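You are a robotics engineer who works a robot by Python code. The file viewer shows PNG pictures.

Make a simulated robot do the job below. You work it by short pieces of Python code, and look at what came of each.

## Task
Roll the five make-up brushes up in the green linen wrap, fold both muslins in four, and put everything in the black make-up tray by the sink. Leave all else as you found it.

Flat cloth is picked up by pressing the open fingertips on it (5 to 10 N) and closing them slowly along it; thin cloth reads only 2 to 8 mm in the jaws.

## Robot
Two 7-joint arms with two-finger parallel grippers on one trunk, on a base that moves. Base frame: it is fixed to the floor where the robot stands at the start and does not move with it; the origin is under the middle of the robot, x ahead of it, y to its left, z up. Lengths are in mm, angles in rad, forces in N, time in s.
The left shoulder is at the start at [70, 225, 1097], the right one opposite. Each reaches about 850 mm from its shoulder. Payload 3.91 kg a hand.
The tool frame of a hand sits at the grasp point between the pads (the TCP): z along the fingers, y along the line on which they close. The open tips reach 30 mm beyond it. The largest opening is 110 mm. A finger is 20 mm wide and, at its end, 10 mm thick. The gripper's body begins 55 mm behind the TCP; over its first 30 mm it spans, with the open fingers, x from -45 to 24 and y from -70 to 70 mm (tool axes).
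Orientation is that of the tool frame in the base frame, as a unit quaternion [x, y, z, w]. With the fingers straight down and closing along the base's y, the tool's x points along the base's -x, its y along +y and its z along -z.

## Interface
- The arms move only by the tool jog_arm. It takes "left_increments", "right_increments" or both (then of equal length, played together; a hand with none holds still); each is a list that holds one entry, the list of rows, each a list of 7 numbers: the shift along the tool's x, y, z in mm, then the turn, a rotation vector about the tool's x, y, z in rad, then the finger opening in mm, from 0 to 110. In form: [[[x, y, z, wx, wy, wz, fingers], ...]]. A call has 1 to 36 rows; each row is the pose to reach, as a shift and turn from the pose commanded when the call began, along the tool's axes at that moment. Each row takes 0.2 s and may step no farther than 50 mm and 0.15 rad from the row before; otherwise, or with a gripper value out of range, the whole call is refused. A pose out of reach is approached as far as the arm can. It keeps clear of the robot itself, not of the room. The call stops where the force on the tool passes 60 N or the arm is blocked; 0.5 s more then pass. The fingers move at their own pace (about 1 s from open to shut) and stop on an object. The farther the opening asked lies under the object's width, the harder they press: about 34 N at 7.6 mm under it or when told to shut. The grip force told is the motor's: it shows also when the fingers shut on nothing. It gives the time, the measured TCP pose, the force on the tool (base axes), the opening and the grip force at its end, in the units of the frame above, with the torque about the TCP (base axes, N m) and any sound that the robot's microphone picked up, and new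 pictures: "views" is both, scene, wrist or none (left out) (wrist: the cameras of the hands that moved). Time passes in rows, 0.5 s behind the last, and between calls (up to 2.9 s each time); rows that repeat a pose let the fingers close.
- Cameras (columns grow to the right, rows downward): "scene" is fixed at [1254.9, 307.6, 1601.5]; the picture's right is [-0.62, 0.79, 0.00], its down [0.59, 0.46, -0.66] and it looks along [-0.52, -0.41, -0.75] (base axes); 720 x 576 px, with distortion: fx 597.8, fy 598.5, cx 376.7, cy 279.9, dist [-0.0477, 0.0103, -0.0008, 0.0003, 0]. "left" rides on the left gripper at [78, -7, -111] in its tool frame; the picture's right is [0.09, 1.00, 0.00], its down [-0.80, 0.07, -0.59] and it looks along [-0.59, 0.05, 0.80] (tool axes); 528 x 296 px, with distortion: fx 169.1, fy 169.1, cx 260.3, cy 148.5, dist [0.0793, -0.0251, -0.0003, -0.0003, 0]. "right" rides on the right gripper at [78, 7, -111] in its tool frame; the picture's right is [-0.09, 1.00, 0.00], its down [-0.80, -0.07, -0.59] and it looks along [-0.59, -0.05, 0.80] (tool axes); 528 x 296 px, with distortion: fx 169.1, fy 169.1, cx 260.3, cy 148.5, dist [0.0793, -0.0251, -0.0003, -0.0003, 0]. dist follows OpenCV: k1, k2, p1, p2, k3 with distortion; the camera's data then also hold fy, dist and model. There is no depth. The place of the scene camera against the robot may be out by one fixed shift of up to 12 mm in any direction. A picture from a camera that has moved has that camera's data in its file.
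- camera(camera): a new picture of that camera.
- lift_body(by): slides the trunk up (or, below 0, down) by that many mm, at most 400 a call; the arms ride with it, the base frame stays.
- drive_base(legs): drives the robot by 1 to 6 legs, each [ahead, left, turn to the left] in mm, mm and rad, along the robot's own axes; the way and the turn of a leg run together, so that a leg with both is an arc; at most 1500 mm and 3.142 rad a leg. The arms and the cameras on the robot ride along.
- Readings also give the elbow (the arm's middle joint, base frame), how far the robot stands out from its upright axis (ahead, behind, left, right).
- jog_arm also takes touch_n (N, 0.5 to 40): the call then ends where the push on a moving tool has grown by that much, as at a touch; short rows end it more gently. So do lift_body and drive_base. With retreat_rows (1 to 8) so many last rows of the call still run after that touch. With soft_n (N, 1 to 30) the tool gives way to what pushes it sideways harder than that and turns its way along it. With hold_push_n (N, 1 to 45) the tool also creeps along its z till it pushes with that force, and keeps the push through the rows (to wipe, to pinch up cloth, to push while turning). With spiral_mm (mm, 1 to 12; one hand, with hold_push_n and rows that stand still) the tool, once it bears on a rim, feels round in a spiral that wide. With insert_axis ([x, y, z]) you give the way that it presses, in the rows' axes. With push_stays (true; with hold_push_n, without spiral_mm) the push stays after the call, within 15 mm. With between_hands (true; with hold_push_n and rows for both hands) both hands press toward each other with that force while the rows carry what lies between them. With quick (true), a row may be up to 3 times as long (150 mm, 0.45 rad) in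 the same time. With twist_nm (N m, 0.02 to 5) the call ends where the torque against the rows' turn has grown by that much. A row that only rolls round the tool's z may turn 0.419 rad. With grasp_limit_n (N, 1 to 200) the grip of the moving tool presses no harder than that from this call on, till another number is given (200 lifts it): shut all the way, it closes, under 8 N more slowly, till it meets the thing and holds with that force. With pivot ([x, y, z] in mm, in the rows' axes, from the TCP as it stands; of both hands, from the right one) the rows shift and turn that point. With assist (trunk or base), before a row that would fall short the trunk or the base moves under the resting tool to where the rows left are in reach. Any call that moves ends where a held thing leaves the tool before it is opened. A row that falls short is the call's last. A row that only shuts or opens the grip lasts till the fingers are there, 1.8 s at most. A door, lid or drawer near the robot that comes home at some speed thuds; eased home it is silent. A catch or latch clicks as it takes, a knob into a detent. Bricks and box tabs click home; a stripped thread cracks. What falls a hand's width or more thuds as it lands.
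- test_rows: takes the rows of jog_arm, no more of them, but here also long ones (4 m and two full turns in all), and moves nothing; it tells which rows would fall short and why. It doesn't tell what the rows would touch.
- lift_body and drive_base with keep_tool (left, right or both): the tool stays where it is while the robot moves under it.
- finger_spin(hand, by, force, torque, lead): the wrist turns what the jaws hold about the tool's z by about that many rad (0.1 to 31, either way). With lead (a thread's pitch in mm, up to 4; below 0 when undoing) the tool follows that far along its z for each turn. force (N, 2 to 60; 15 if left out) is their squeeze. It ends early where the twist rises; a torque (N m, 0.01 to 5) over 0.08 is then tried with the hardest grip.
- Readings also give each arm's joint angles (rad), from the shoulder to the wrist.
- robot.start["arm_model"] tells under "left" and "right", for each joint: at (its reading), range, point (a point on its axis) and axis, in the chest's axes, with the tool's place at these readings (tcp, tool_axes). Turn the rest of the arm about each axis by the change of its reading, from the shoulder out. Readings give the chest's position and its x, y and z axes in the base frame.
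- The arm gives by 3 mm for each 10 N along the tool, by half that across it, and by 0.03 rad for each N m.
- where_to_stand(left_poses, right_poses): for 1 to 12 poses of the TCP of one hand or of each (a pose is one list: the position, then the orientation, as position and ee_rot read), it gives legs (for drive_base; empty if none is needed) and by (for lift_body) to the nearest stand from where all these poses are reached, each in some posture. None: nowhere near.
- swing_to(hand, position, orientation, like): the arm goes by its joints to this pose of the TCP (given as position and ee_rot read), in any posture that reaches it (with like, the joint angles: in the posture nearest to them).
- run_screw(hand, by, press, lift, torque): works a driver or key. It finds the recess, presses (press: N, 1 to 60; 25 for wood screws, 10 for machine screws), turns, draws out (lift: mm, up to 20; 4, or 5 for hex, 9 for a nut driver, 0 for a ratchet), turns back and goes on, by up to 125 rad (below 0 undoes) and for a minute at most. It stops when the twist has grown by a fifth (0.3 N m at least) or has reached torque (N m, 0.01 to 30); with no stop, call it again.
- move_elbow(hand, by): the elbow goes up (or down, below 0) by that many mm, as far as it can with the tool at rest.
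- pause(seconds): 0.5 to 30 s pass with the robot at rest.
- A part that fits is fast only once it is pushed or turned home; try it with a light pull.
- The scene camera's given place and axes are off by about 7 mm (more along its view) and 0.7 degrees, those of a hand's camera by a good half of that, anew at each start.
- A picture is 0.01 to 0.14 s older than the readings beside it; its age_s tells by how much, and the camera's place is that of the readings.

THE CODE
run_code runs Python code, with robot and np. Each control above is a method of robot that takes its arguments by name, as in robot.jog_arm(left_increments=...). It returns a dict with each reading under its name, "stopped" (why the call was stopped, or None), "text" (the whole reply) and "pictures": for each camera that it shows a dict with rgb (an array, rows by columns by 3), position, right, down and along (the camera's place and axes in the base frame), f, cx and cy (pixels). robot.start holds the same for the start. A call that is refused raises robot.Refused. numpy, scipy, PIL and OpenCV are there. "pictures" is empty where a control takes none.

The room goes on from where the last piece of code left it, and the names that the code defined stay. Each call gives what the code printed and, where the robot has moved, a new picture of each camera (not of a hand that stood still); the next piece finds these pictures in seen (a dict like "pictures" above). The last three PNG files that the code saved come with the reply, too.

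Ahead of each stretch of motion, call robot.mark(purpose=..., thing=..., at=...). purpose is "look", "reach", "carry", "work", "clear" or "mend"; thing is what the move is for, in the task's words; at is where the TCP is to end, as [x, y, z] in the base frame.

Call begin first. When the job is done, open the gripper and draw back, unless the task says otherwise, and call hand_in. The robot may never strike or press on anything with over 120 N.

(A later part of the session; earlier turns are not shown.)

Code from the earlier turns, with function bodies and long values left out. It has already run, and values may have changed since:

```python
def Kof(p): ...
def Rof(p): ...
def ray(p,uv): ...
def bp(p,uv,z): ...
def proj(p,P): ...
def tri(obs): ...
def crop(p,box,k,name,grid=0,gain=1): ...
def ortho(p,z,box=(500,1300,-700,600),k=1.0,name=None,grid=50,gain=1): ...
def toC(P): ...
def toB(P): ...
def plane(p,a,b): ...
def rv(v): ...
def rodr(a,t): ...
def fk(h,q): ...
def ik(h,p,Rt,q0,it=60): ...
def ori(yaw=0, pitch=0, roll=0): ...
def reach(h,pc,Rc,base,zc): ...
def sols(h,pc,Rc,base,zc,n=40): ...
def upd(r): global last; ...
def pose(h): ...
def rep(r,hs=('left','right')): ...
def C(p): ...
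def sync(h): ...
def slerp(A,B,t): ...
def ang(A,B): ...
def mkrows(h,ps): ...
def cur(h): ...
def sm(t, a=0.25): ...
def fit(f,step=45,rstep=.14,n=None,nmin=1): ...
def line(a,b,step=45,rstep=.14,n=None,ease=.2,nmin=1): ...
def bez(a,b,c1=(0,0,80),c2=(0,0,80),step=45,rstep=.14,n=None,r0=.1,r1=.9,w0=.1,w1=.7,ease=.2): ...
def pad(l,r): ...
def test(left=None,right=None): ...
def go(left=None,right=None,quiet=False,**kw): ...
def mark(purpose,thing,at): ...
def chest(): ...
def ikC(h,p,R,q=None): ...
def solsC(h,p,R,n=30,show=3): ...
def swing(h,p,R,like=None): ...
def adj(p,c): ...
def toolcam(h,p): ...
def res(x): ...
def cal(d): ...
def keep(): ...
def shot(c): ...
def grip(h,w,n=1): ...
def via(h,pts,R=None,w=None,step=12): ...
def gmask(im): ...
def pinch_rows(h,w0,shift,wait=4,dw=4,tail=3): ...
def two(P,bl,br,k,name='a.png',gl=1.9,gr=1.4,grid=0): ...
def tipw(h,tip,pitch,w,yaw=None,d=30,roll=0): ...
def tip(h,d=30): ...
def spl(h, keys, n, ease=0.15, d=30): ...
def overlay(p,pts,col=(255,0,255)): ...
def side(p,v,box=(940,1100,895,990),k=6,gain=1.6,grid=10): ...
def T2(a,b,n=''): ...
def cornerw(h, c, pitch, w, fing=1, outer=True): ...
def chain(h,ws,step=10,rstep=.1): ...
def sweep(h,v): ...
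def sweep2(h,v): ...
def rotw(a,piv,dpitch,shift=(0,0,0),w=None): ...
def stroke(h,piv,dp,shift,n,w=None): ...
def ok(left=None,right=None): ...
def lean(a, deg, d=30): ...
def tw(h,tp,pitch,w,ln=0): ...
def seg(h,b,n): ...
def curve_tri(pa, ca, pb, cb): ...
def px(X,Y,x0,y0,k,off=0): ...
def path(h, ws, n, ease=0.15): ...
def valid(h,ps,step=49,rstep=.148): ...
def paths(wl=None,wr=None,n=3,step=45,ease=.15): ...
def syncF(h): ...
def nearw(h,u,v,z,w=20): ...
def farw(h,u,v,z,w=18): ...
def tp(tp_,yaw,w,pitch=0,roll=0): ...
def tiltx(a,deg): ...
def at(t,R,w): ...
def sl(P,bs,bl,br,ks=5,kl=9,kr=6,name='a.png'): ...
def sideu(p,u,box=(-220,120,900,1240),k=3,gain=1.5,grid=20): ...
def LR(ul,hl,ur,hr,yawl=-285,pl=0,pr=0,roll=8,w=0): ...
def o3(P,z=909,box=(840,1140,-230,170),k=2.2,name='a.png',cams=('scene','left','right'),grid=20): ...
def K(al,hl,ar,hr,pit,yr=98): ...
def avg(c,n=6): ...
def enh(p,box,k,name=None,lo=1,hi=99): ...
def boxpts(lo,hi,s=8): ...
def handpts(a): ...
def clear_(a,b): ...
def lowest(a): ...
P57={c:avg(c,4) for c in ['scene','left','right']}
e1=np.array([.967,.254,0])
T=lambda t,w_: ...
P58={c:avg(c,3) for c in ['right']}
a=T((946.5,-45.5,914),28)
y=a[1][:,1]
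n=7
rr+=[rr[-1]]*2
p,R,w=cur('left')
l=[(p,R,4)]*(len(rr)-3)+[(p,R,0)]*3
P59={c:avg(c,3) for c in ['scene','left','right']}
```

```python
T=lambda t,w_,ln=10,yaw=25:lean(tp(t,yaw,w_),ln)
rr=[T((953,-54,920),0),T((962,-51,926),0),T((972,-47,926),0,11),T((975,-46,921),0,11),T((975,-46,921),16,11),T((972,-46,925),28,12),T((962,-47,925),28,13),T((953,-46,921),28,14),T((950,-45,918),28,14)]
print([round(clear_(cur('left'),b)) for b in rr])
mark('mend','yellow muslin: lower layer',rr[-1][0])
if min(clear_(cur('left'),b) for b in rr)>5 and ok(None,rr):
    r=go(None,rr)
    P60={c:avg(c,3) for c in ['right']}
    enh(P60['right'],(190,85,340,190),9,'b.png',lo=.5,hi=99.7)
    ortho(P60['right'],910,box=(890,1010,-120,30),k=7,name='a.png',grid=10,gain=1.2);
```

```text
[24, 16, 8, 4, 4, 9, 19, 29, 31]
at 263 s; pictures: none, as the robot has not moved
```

```python
rr=[T((953,-54,920),0,12),T((962,-51,926),0,15),T((972,-47,926),0,17),T((975,-46,922),0,17),T((975,-46,922),16,17),T((972,-46,926),28,17),T((962,-47,926),28,16),T((953,-46,922),28,15),T((950,-45,918),28,15)]
print([round(clear_(cur('left'),b)) for b in rr])
mark('mend','yellow muslin: lower layer',rr[-1][0])
if min(clear_(cur('left'),b) for b in rr)>8 and ok(None,rr):
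    r=go(None,rr)
    P60={c:avg(c,3) for c in ['right']}
    enh(P60['right'],(190,85,340,190),9,'b.png',lo=.5,hi=99.7)
    ortho(P60['right'],910,box=(890,1010,-120,30),k=7,name='a.png',grid=10,gain=1.2);
```

```text
[28, 25, 18, 14, 14, 17, 25, 30, 32]
t 265.7 stopped None
  right [943.3 -49.4 946.5] z [ 0.24  0.11 -0.97] x [-0.87 -0.41 -0.26] F [-0.7 -1.5  1.6] w 27.9 gf 0.1 q [ 1.76  0.06 -1.9   1.94 -1.18 -0.2   2.99]
at 266 s; pictures: scene, right, b.png, a.png
```

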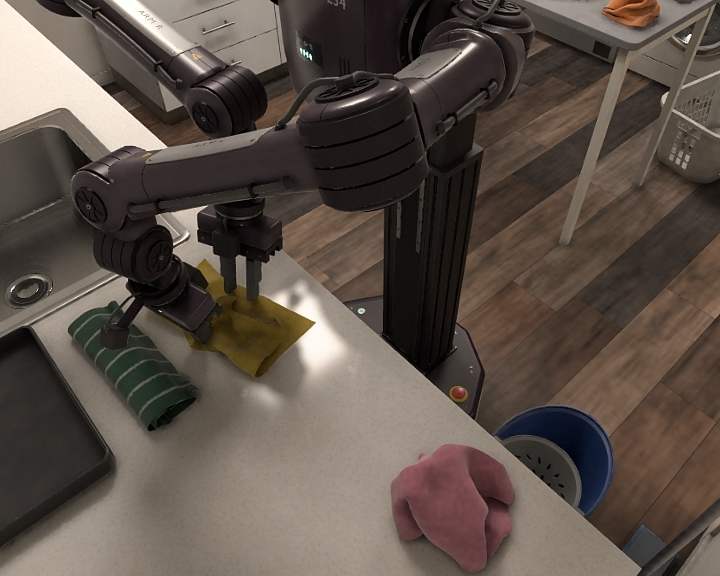

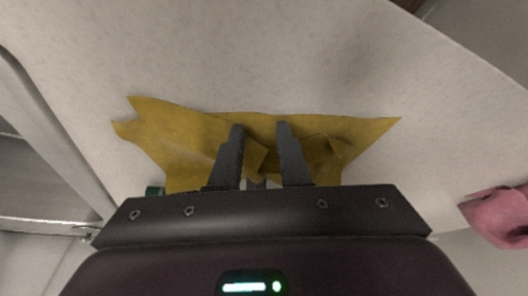

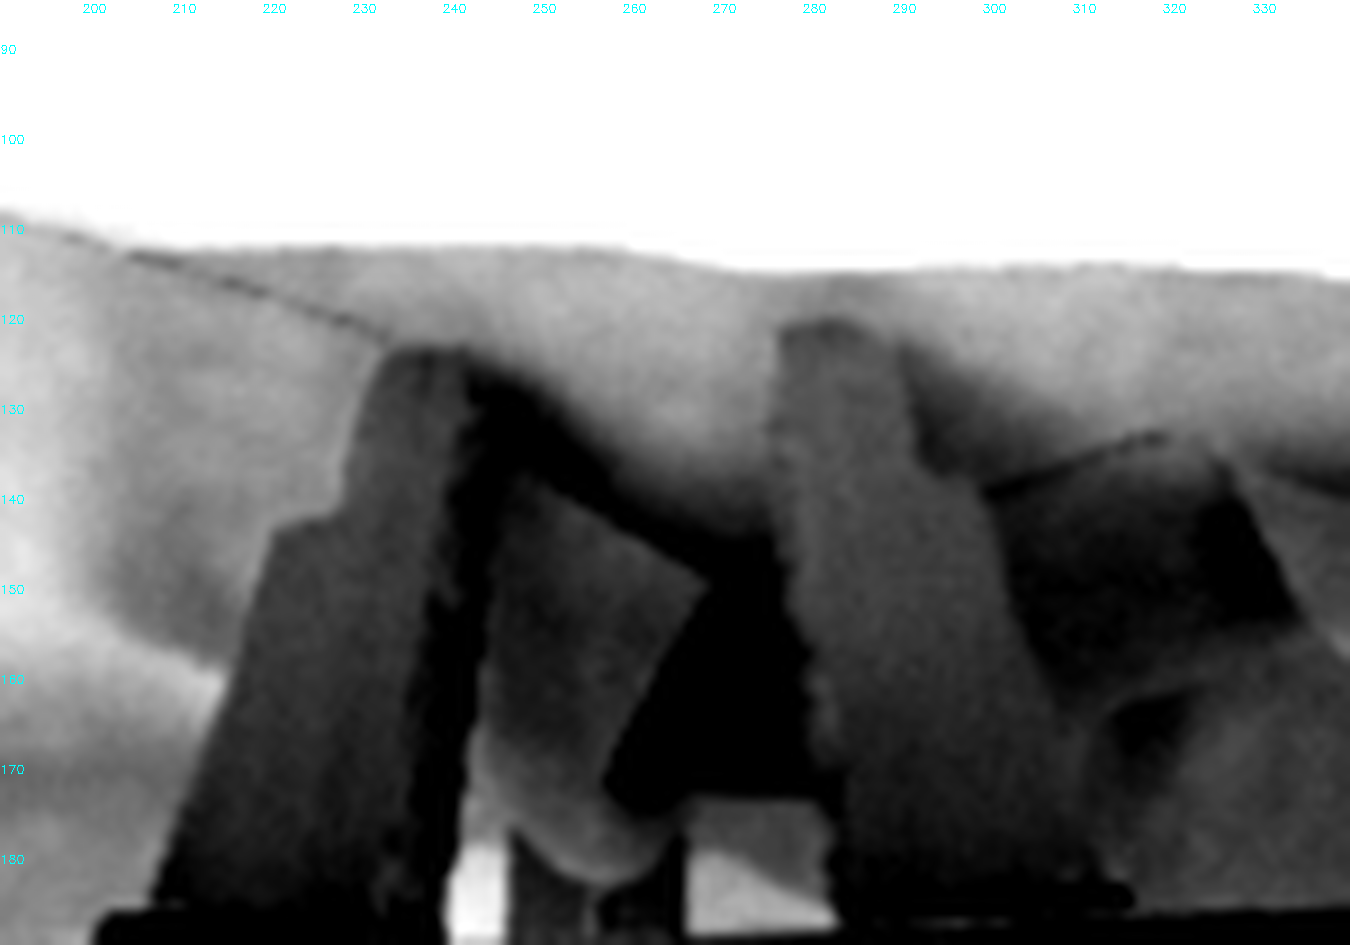

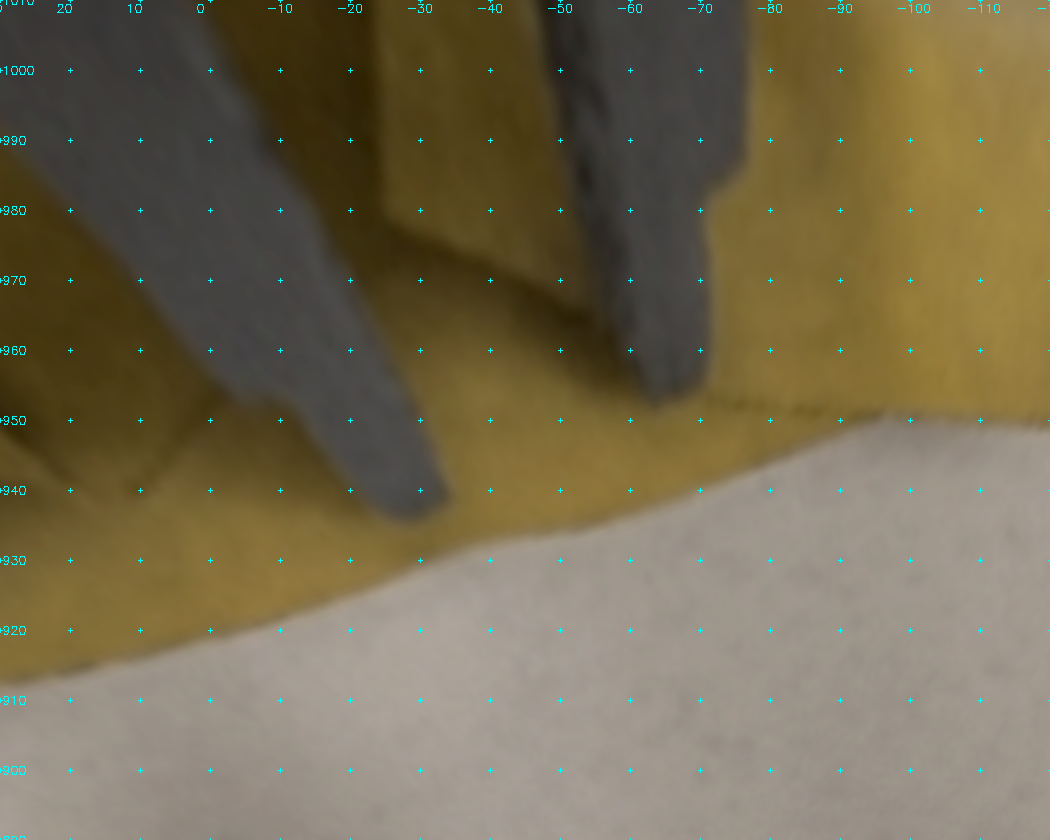

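```python
a=T((948.5,-46.5,914.5),28,15)
n=7
rr=[a]*5+[(a[0],a[1],28*(1-i/n)) for i in range(1,n+1)];rr+=[rr[-1]]*2
mark('work','yellow muslin: pinch the middle line',rr[-1][0])
if ok(None,rr):
    r=go(None,rr,hold_push_n=9,grasp_limit_n=16);syncF('right')
P61={c:avg(c,3) for c in ['scene','left','right']}
enh(P61['right'],(190,85,340,190),9,'b.png',lo=.5,hi=99.7)
o3(P61,911,box=(860,1120,-220,140),k=2.5)
```

```text
t 269.5 stopped stopped in row 10 (right hand): the held thing left the tool; the commanded pose is now the measured one
  right [943.5 -50.2 943.9] z [ 0.24  0.11 -0.96] x [-0.87 -0.41 -0.27] F [-0.7 -0.3  0.3] w 6.8 gf 1.9 q [ 1.75  0.06 -1.9   1.94 -1.18 -0.22  2.99]
at 270 s; pictures: scene, right, b.png, a.png
```

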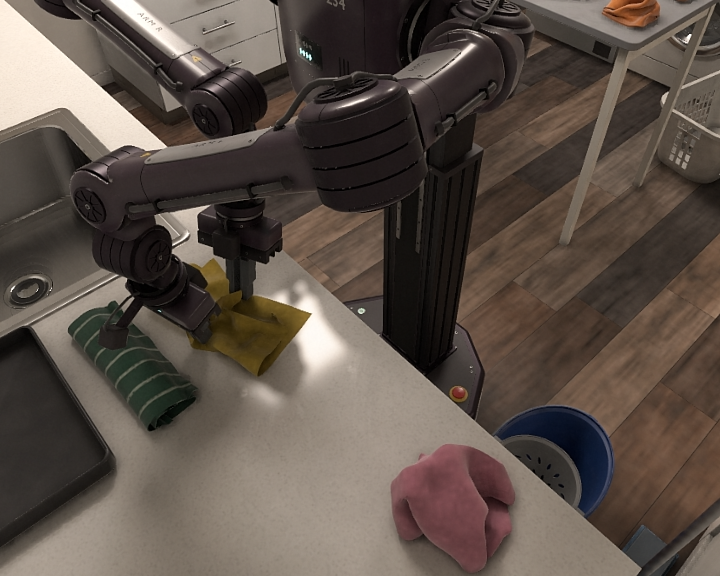

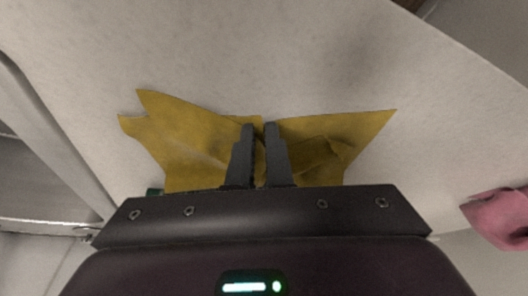

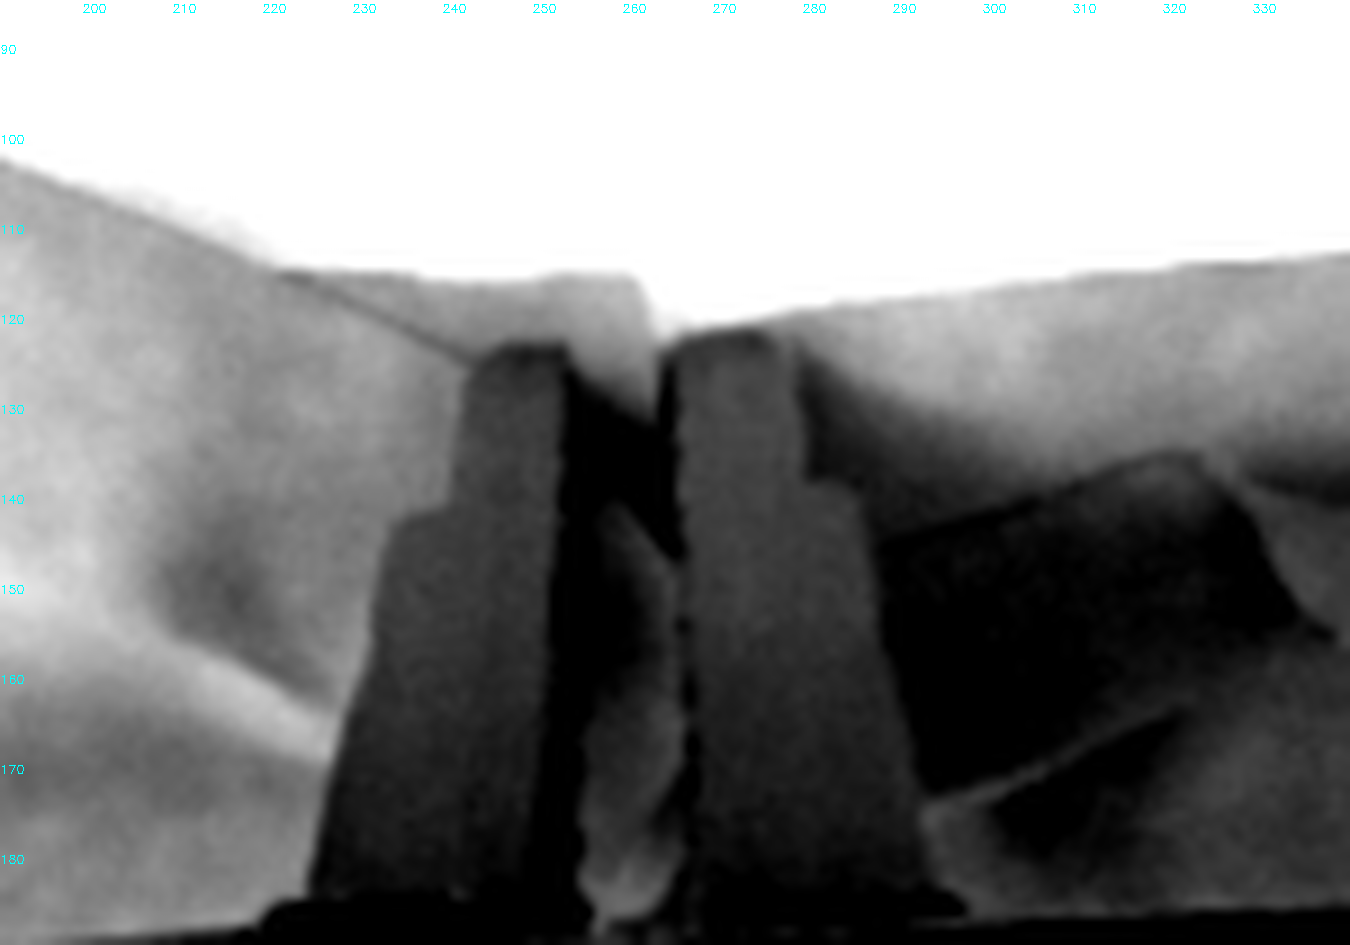

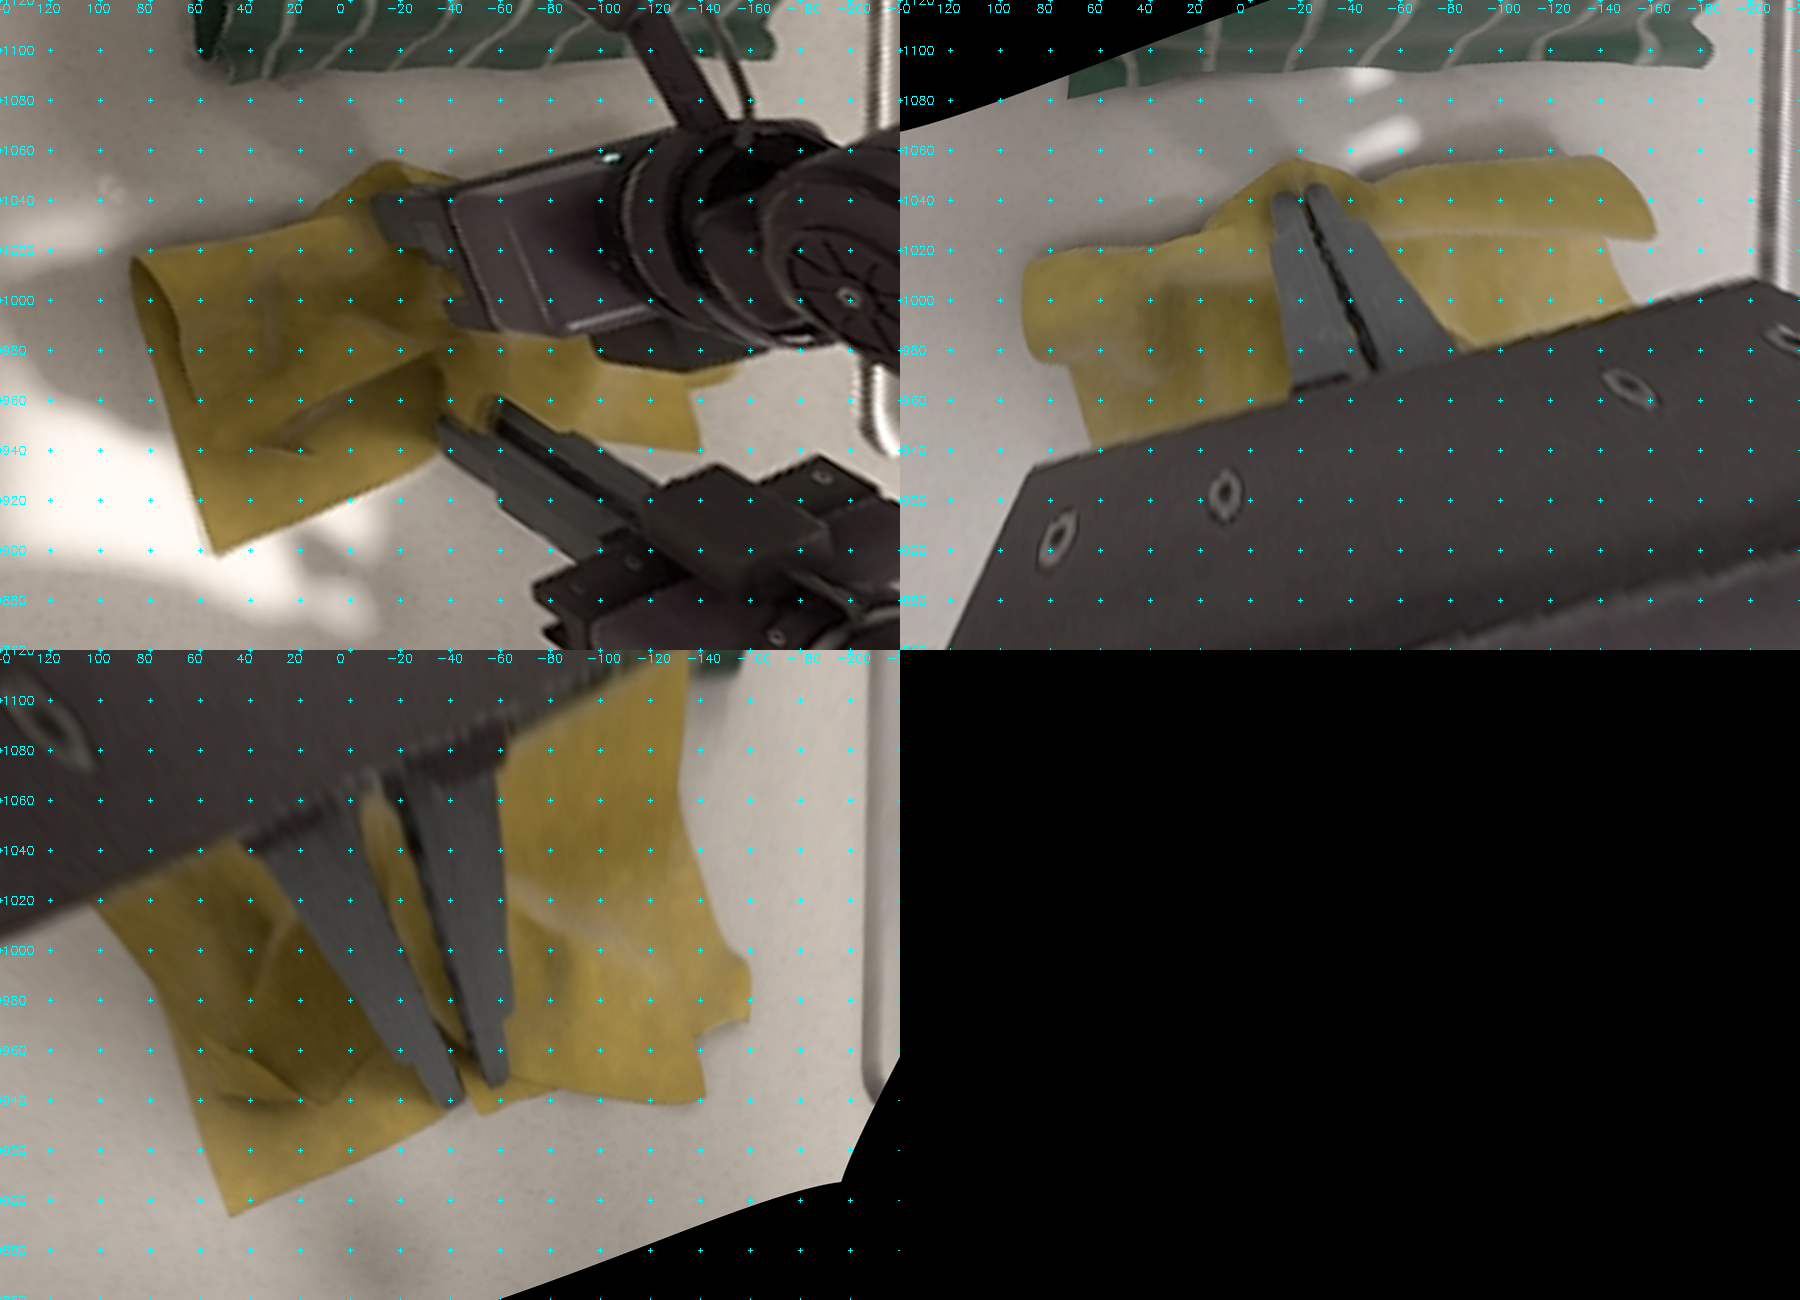

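```python
p,R,w=cur('right')
rr=[(p+R[:,2]*1.5,R,7),(p+R[:,2]*1.5,R,7),(p+R[:,2]*1.5,R,3),(p+R[:,2]*1.5,R,0),(p+R[:,2]*1.5,R,0)]
mark('work','yellow muslin: pinch the middle line',rr[-1][0])
r=go(None,rr,hold_push_n=6,grasp_limit_n=16);syncF('right')
P62={c:avg(c,2) for c in ['right']}
enh(P62['right'],(190,85,340,190),9,'b.png',lo=.5,hi=99.7);
```

```text
t 270.9 stopped None
  right [943.8 -49.6 943.4] z [ 0.25  0.11 -0.96] x [-0.87 -0.41 -0.27] F [ 1.4 -2.6  8.1] w 5.3 gf 15.4 q [ 1.75  0.06 -1.9   1.94 -1.18 -0.22  3.  ]
at 271 s; pictures: scene, right, b.png
```

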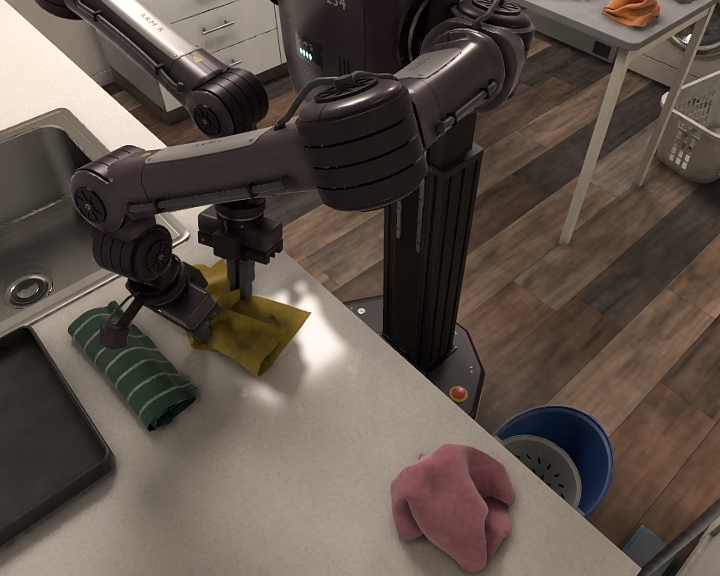

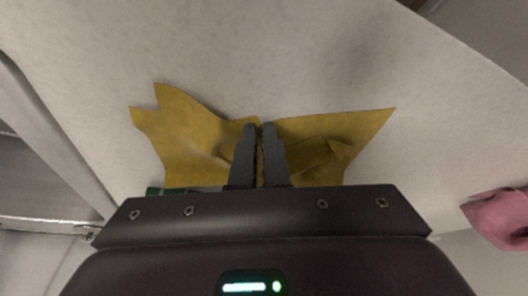

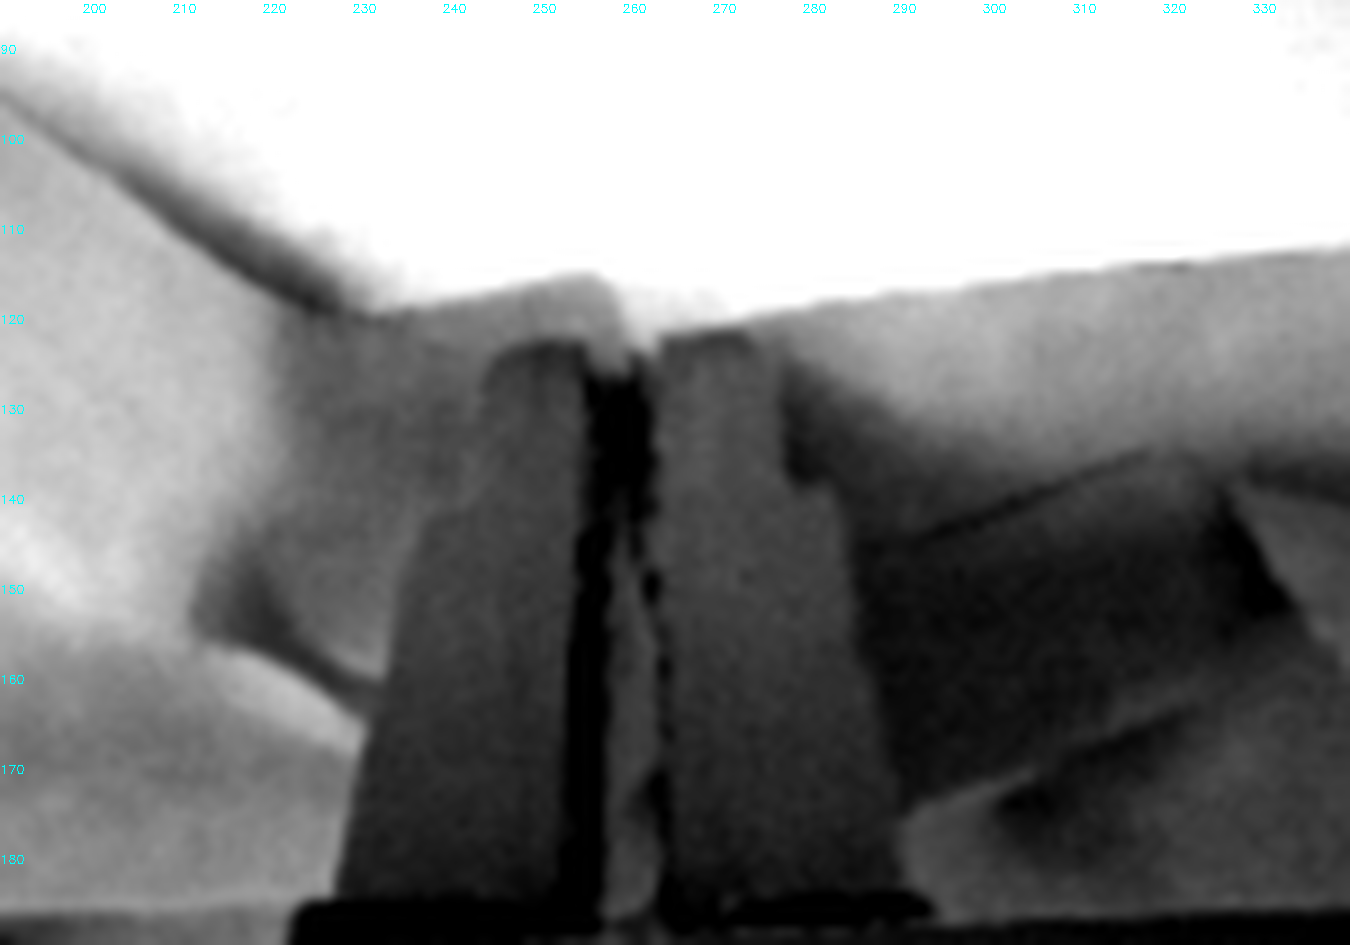

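```python
L0,R0_=cur('left'),cur('right')
zs=[3,8,15,24,34,44,52,56]
l=[(L0[0]+[0,0,z]+e1*z/56*2,L0[1],0) for z in zs]
rr=[(R0_[0]+[0,0,z]-e1*z/56*3,slerp(R0_[1],T((0,0,0),0,12,28)[1],z/56),0) for z in zs]
mark('work','yellow muslin: second fold',l[-1][0])
if ok(l,rr): r=go(l,rr,grasp_limit_n=22)
P63={c:avg(c,2) for c in ['scene','left','right']}
sl(P63,(150,230,330,390),(150,40,400,170),(130,40,400,190),4,3,3,name='b.png')
```

```text
t 272.8 stopped None
  left [1041.8  -19.   998.1] z [-0.2  -0.05 -0.98] x [ 0.95  0.25 -0.2 ] F [-0.5  0.7 -3. ] w 2.0 gf 20.5 q [ 1.94  0.39 -2.06  1.63 -1.24  0.52 -0.11]
  right [940.9 -50.8 997.2] z [ 0.18  0.1  -0.98] x [-0.87 -0.46 -0.21] F [ 2.9 -0.1 -0.4] w 2.1 gf 20.5 q [ 1.83  0.11 -1.78  1.96 -1.26 -0.03  2.94]
at 273 s; pictures: scene, right, left
```

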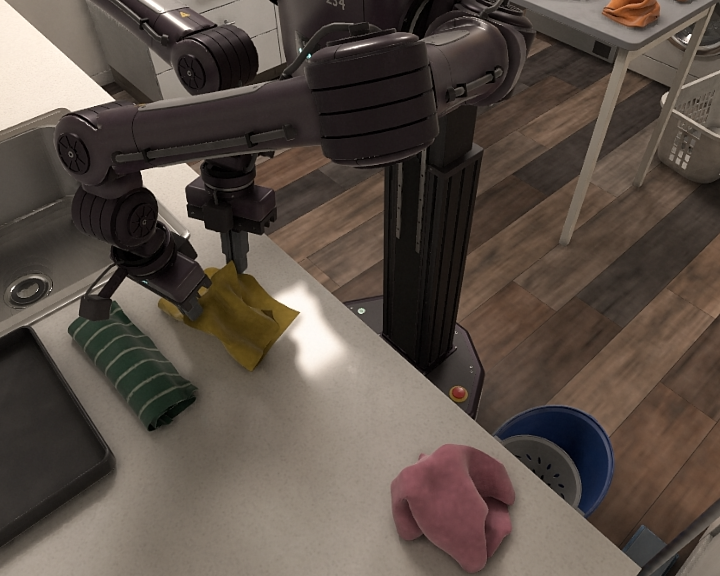

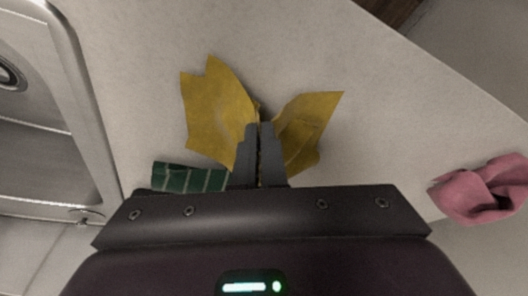

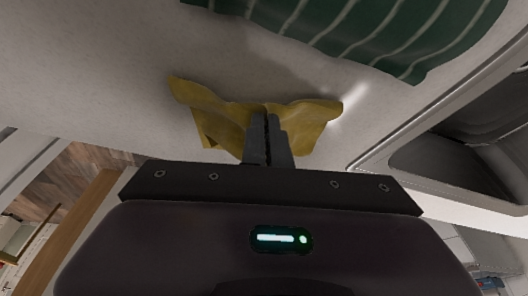

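```python
def pair(c,az,d=90,lnl=11,lnr=12,w=0,pitch=0,dyr=0,dyl=0):
    # az: direction (deg) from right hand to left hand
    e=np.array([np.cos(np.radians(az)),np.sin(np.radians(az)),0]);c=np.array(c,float)
    return lean(tp(c+e*d/2,az-180+dyl,w,pitch),lnl),lean(tp(c-e*d/2,az+dyr,w,pitch),lnr)
tl,tr=tip('left'),tip('right');print(tl,tr,np.linalg.norm(tl-tr),np.degrees(np.arctan2(*(tl-tr)[1::-1])))
keys=[pair((988,-42,1015),24,92,dyr=9),pair((970,-75,1055),52,92,dyr=5),pair((945,-120,1058),90,92)]
l,rr=paths([k[0] for k in keys],[k[1] for k in keys],n=12,step=25,ease=.2)
print(len(l),[round(clear_(a,b)) for a,b in zip(l,rr)],[round(np.linalg.norm(a[0]+30*a[1][:,2]-b[0]-30*b[1][:,2])) for a,b in zip(l,rr)])
mark('work','yellow muslin: second fold',l[-1][0])
if ok(l,rr): r=go(l,rr)
```

```text
[1035.79  -20.05  967.08] [946.45 -46.93 967.73] 93.29956903306051 16.747996072039925
14 [31, 31, 31, 31, 30, 29, 28, 28, 28, 28, 29, 31, 33, 34] [93, 93, 93, 92, 91, 89, 88, 87, 87, 87, 88, 90, 91, 92]
t 276.6 stopped None
  left [ 944.9  -67.7 1089.8] z [ 0.   -0.19 -0.98] x [ 0.    0.98 -0.19] F [-0.  -0.4 -0.5] w 2.0 gf 19.9 q [ 2.05  0.61 -1.74  2.16 -1.23  0.38  1.63]
  right [ 946.1 -174.1 1087.2] z [-0.01  0.21 -0.98] x [-0.   -0.98 -0.21] F [ 0.7 -1.1  2.2] w 2.1 gf 19.9 q [ 2.1   0.66 -1.81  2.19 -1.18  0.4   1.59]
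at 277 s; pictures: scene, right, left
```

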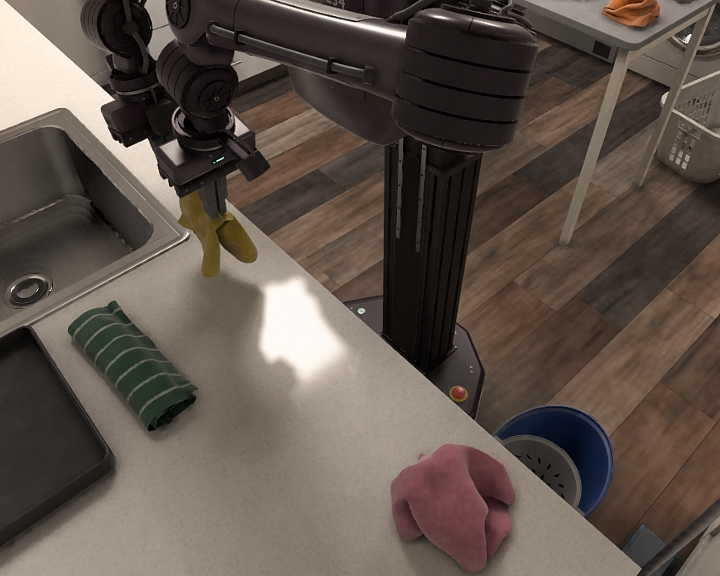

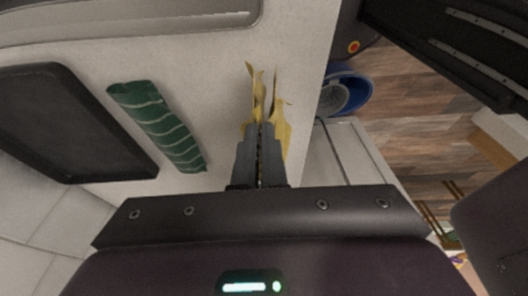

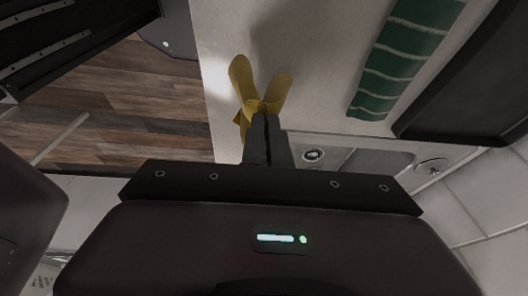

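```python
P64={c:avg(c,2) for c in ['scene','left','right']}
sl(P64,(130,170,280,330),(190,30,340,170),(190,30,340,190),5,4,4,name='b.png')
```

```text
at 277 s; pictures: b.png
```

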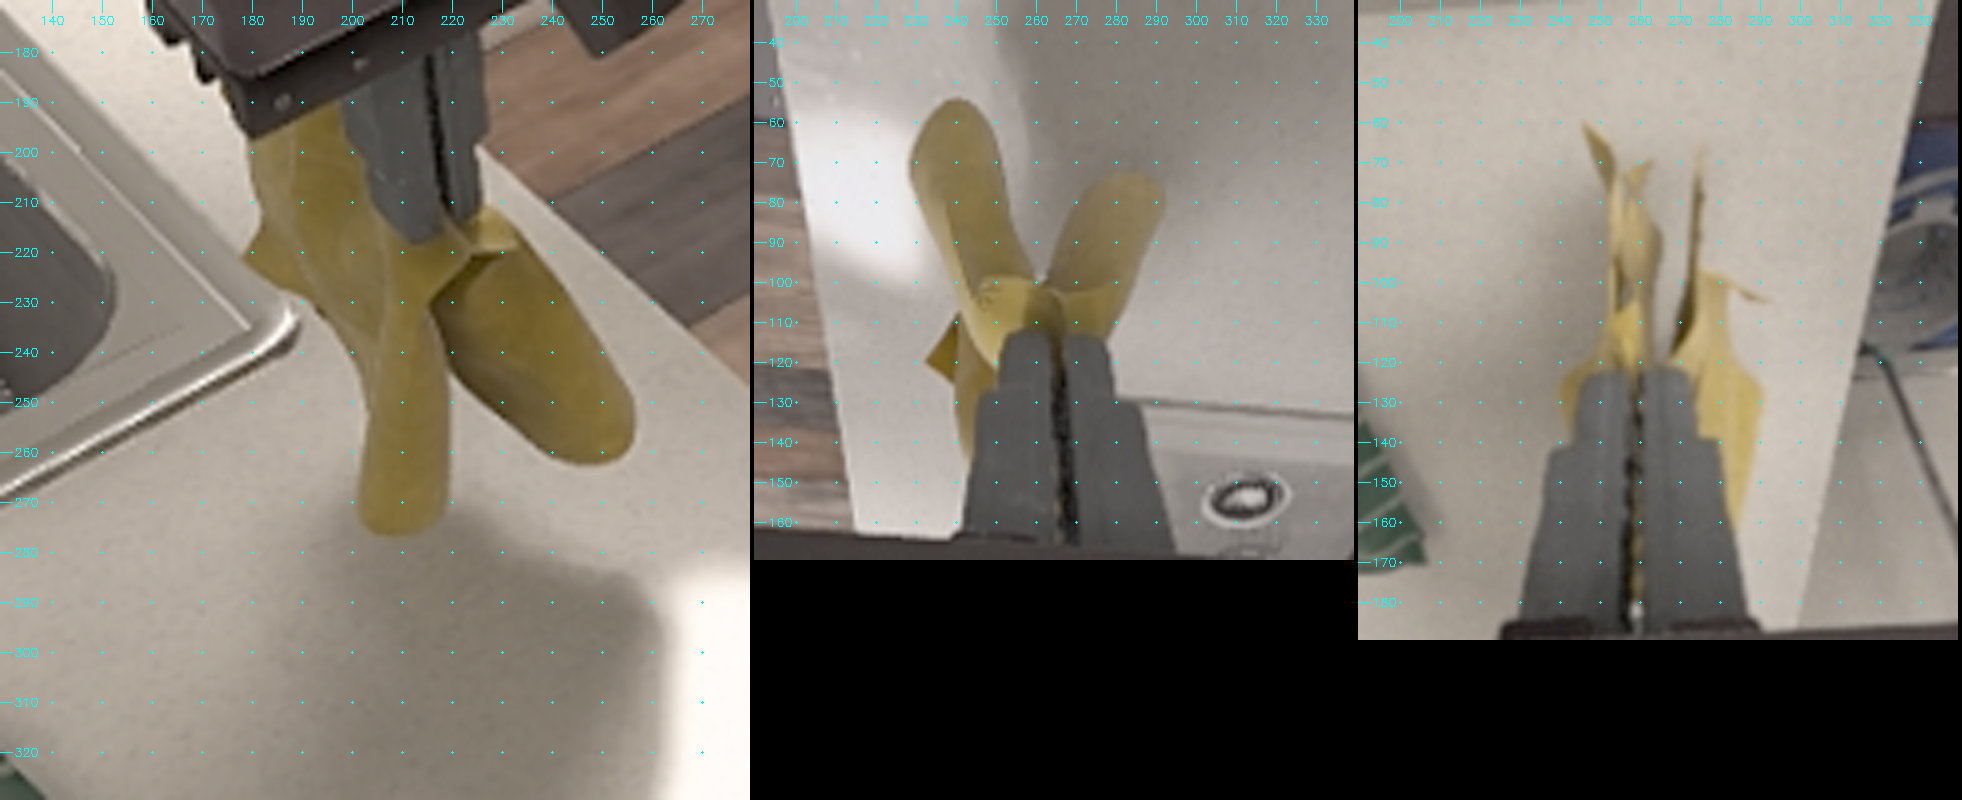

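```python
S,Lc,Rc=P64['scene'],P64['left'],P64['right']
print('Y1',tri([(Lc,(232,119.3)),(Rc,(293,105))]))
print('Y2',tri([(S,(177.5,221)),(Rc,(245.7,60))]))
print('near loop',tri([(S,(250,261)),(Lc,(239,55))]))
print('far loop',tri([(S,(210,276)),(Lc,(284,73))]))
for z in (930,945,960,975): print(z,bp(Rc,(275,66),z),bp(Rc,(263.5,69.5),z),bp(Rc,(275.5,97),z))
crop(Rc,(225,50,305,170),9,'a.png',gain=1.2,grid=10)
```

```text
Y1 (array([ 902.8 , -137.82,  978.52]), [array([-0.8,  0. ]), array([-0.9,  0. ])])
Y2 (array([ 956.81, -193.76,  965.59]), [array([ 0. , -0.1]), array([-0.1, -0. ])])
near loop (array([914.74, -59.81, 948.28]), [array([ 1.6, -0.2]), array([1.6, 1.4])])
far loop (array([975.39, -77.34, 946.23]), [array([0.9, 0.2]), array([0.5, 0.9])])
930 [[ 921.12 -168.75  930.  ]] [[ 937.14 -165.68  930.  ]] [[ 921.04 -121.5   930.  ]]
945 [[ 922.22 -175.24  945.  ]] [[ 937.23 -172.36  945.  ]] [[ 922.15 -130.93  945.  ]]
960 [[ 923.32 -181.72  960.  ]] [[ 937.33 -179.03  960.  ]] [[ 923.25 -140.37  960.  ]]
975 [[ 924.42 -188.21  975.  ]] [[ 937.43 -185.71  975.  ]] [[ 924.36 -149.8   975.  ]]
at 277 s; pictures: a.png
```

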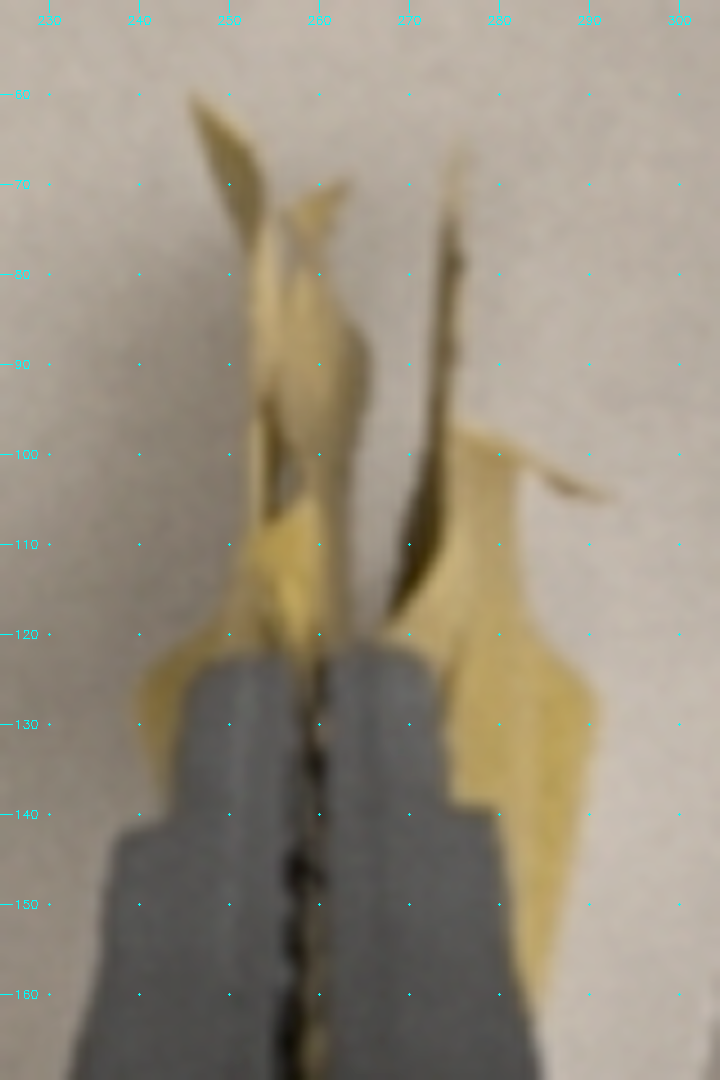

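```python
keys=[pair((938,-120,1034),90,92,pitch=-16),pair((968,-120,1015),90,92,pitch=-25),pair((1010,-120,990),90,92,pitch=-24),pair((1045,-120,955),90,92,pitch=-18),pair((1058,-120,924),90,92,pitch=-12)]
l,rr=paths([k[0] for k in keys],[k[1] for k in keys],n=14,step=20,ease=.15)
print(len(l),[round(clear_(a,b)) for a,b in zip(l,rr)],lowest(l[-1]),lowest(rr[-1]))
mark('work','yellow muslin: second fold',l[-1][0])
if ok(l,rr): r=go(l,rr)
P65={c:avg(c,2) for c in ['scene','left','right']}
o3(P65,914,box=(880,1120,-230,0),k=3.3)
```

```text
15 [34, 34, 34, 34, 34, 34, 34, 34, 34, 34, 34, 34, 34, 34, 34] [1143.  -34.  987.] [1143. -207.  986.]
t 281.0 stopped None
  left [1064.3  -67.7  954.3] z [-0.21 -0.19 -0.96] x [-0.04  0.98 -0.19] F [-1.2 -0.2  0.8] w 2.0 gf 20.3 q [ 1.82  0.32 -2.08  1.48 -1.04  0.54  1.23]
  right [1064.6 -173.4  951.5] z [-0.21  0.21 -0.95] x [-0.04 -0.98 -0.21] F [ 1.2 -1.8  1.6] w 2.1 gf 20.2 q [ 1.82  0.36 -2.09  1.5  -1.03  0.53  1.2 ]
at 281 s; pictures: scene, right, left, a.png
```

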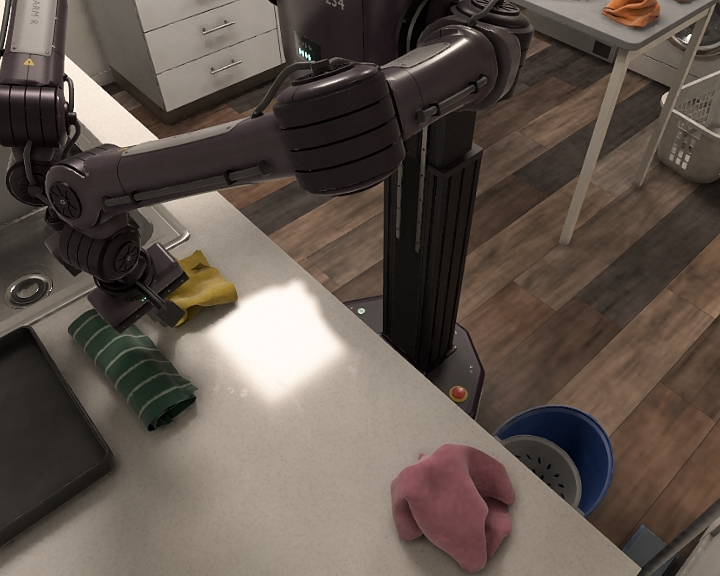

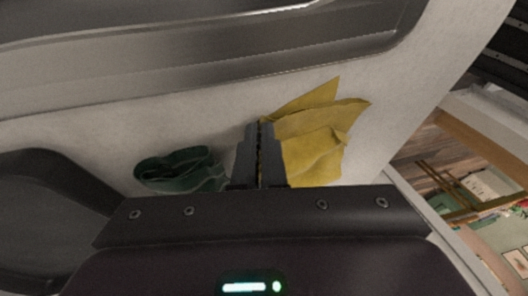

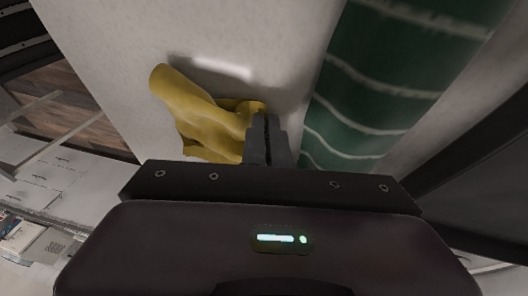

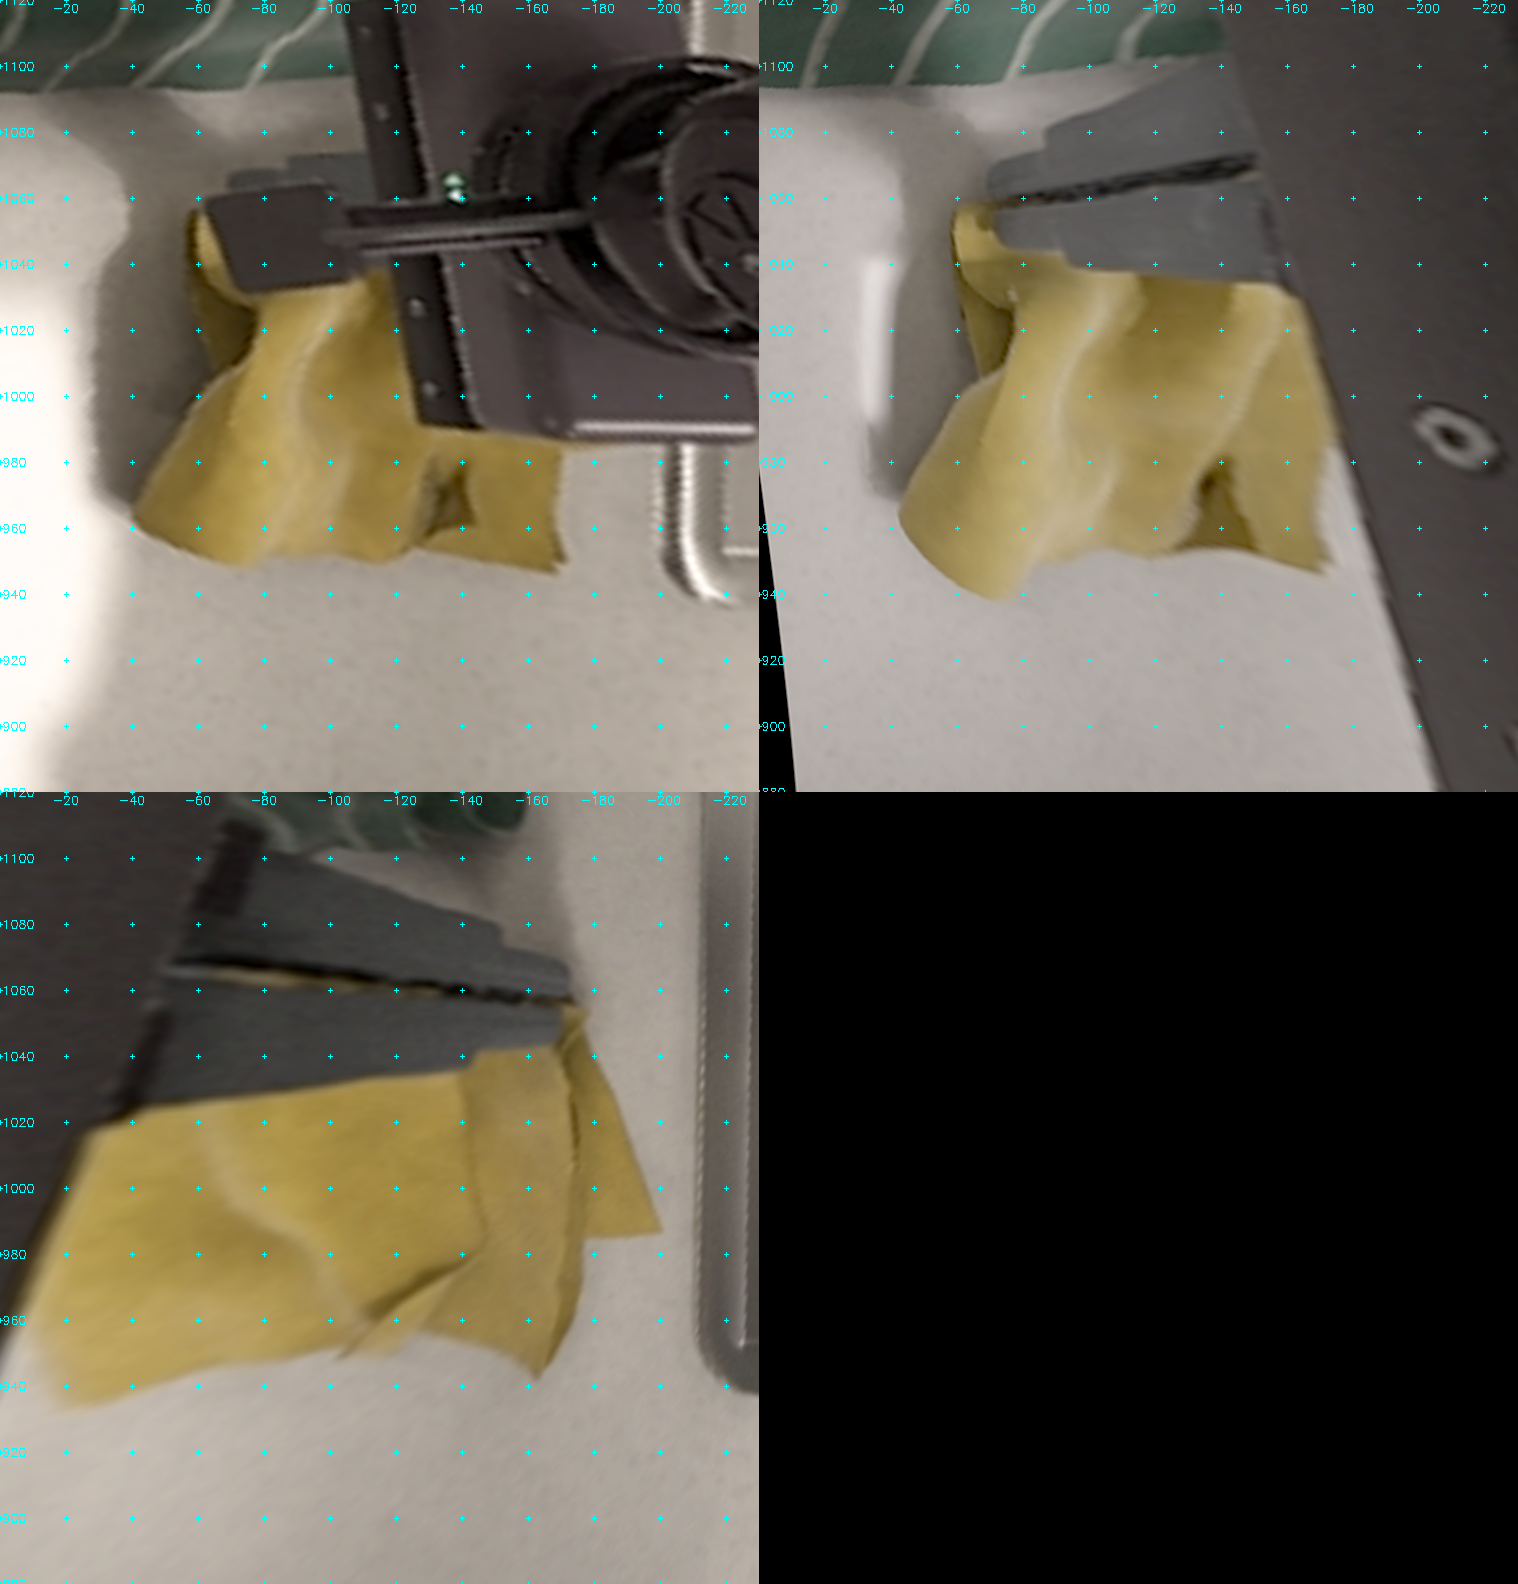

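```python
k0=pair((1060,-120,919),90,92,pitch=-12);k1=pair((1060,-120,919),90,92,pitch=-12,w=16)
l=[k0[0],k1[0],k1[0]];rr=[k0[1],k1[1],k1[1]]
for c,d,w,pt in [((1064,-120,923),93,16,-12),((1068,-120,936),96,18,-10),((1066,-118,958),108,20,-6),((1058,-112,985),135,22,-3),((1050,-105,1003),160,22,0)]:
    a,b=pair(c,90,d,pitch=pt,w=w);l.append(a);rr.append(b)
mark('clear','yellow muslin',l[-1][0])
if ok(l,rr): r=go(l,rr)
P66={c:avg(c,3) for c in ['scene','left','right']}
o3(P66,916,box=(880,1120,-230,0),k=3.3)
sl(P66,None,(130,30,270,170),(250,40,400,190),4,6,6,name='b.png')
```

```text
t 288.5 stopped None
  left [1049.7  -18.5 1034.5] z [ 0.   -0.19 -0.98] x [ 0.    0.98 -0.19] F [-1.1 -0.2  1. ] w 22.9 gf 0.1 q [ 2.02  0.6  -2.02  1.84 -1.1   0.36  1.27]
  right [1050.3 -192.  1031.2] z [-0.    0.21 -0.98] x [-0.   -0.98 -0.21] F [-1.  -2.3  0.5] w 23.1 gf 0.2 q [ 2.01  0.56 -2.02  1.82 -1.06  0.38  1.3 ]
at 289 s; pictures: scene, right, left, a.png, b.png
```

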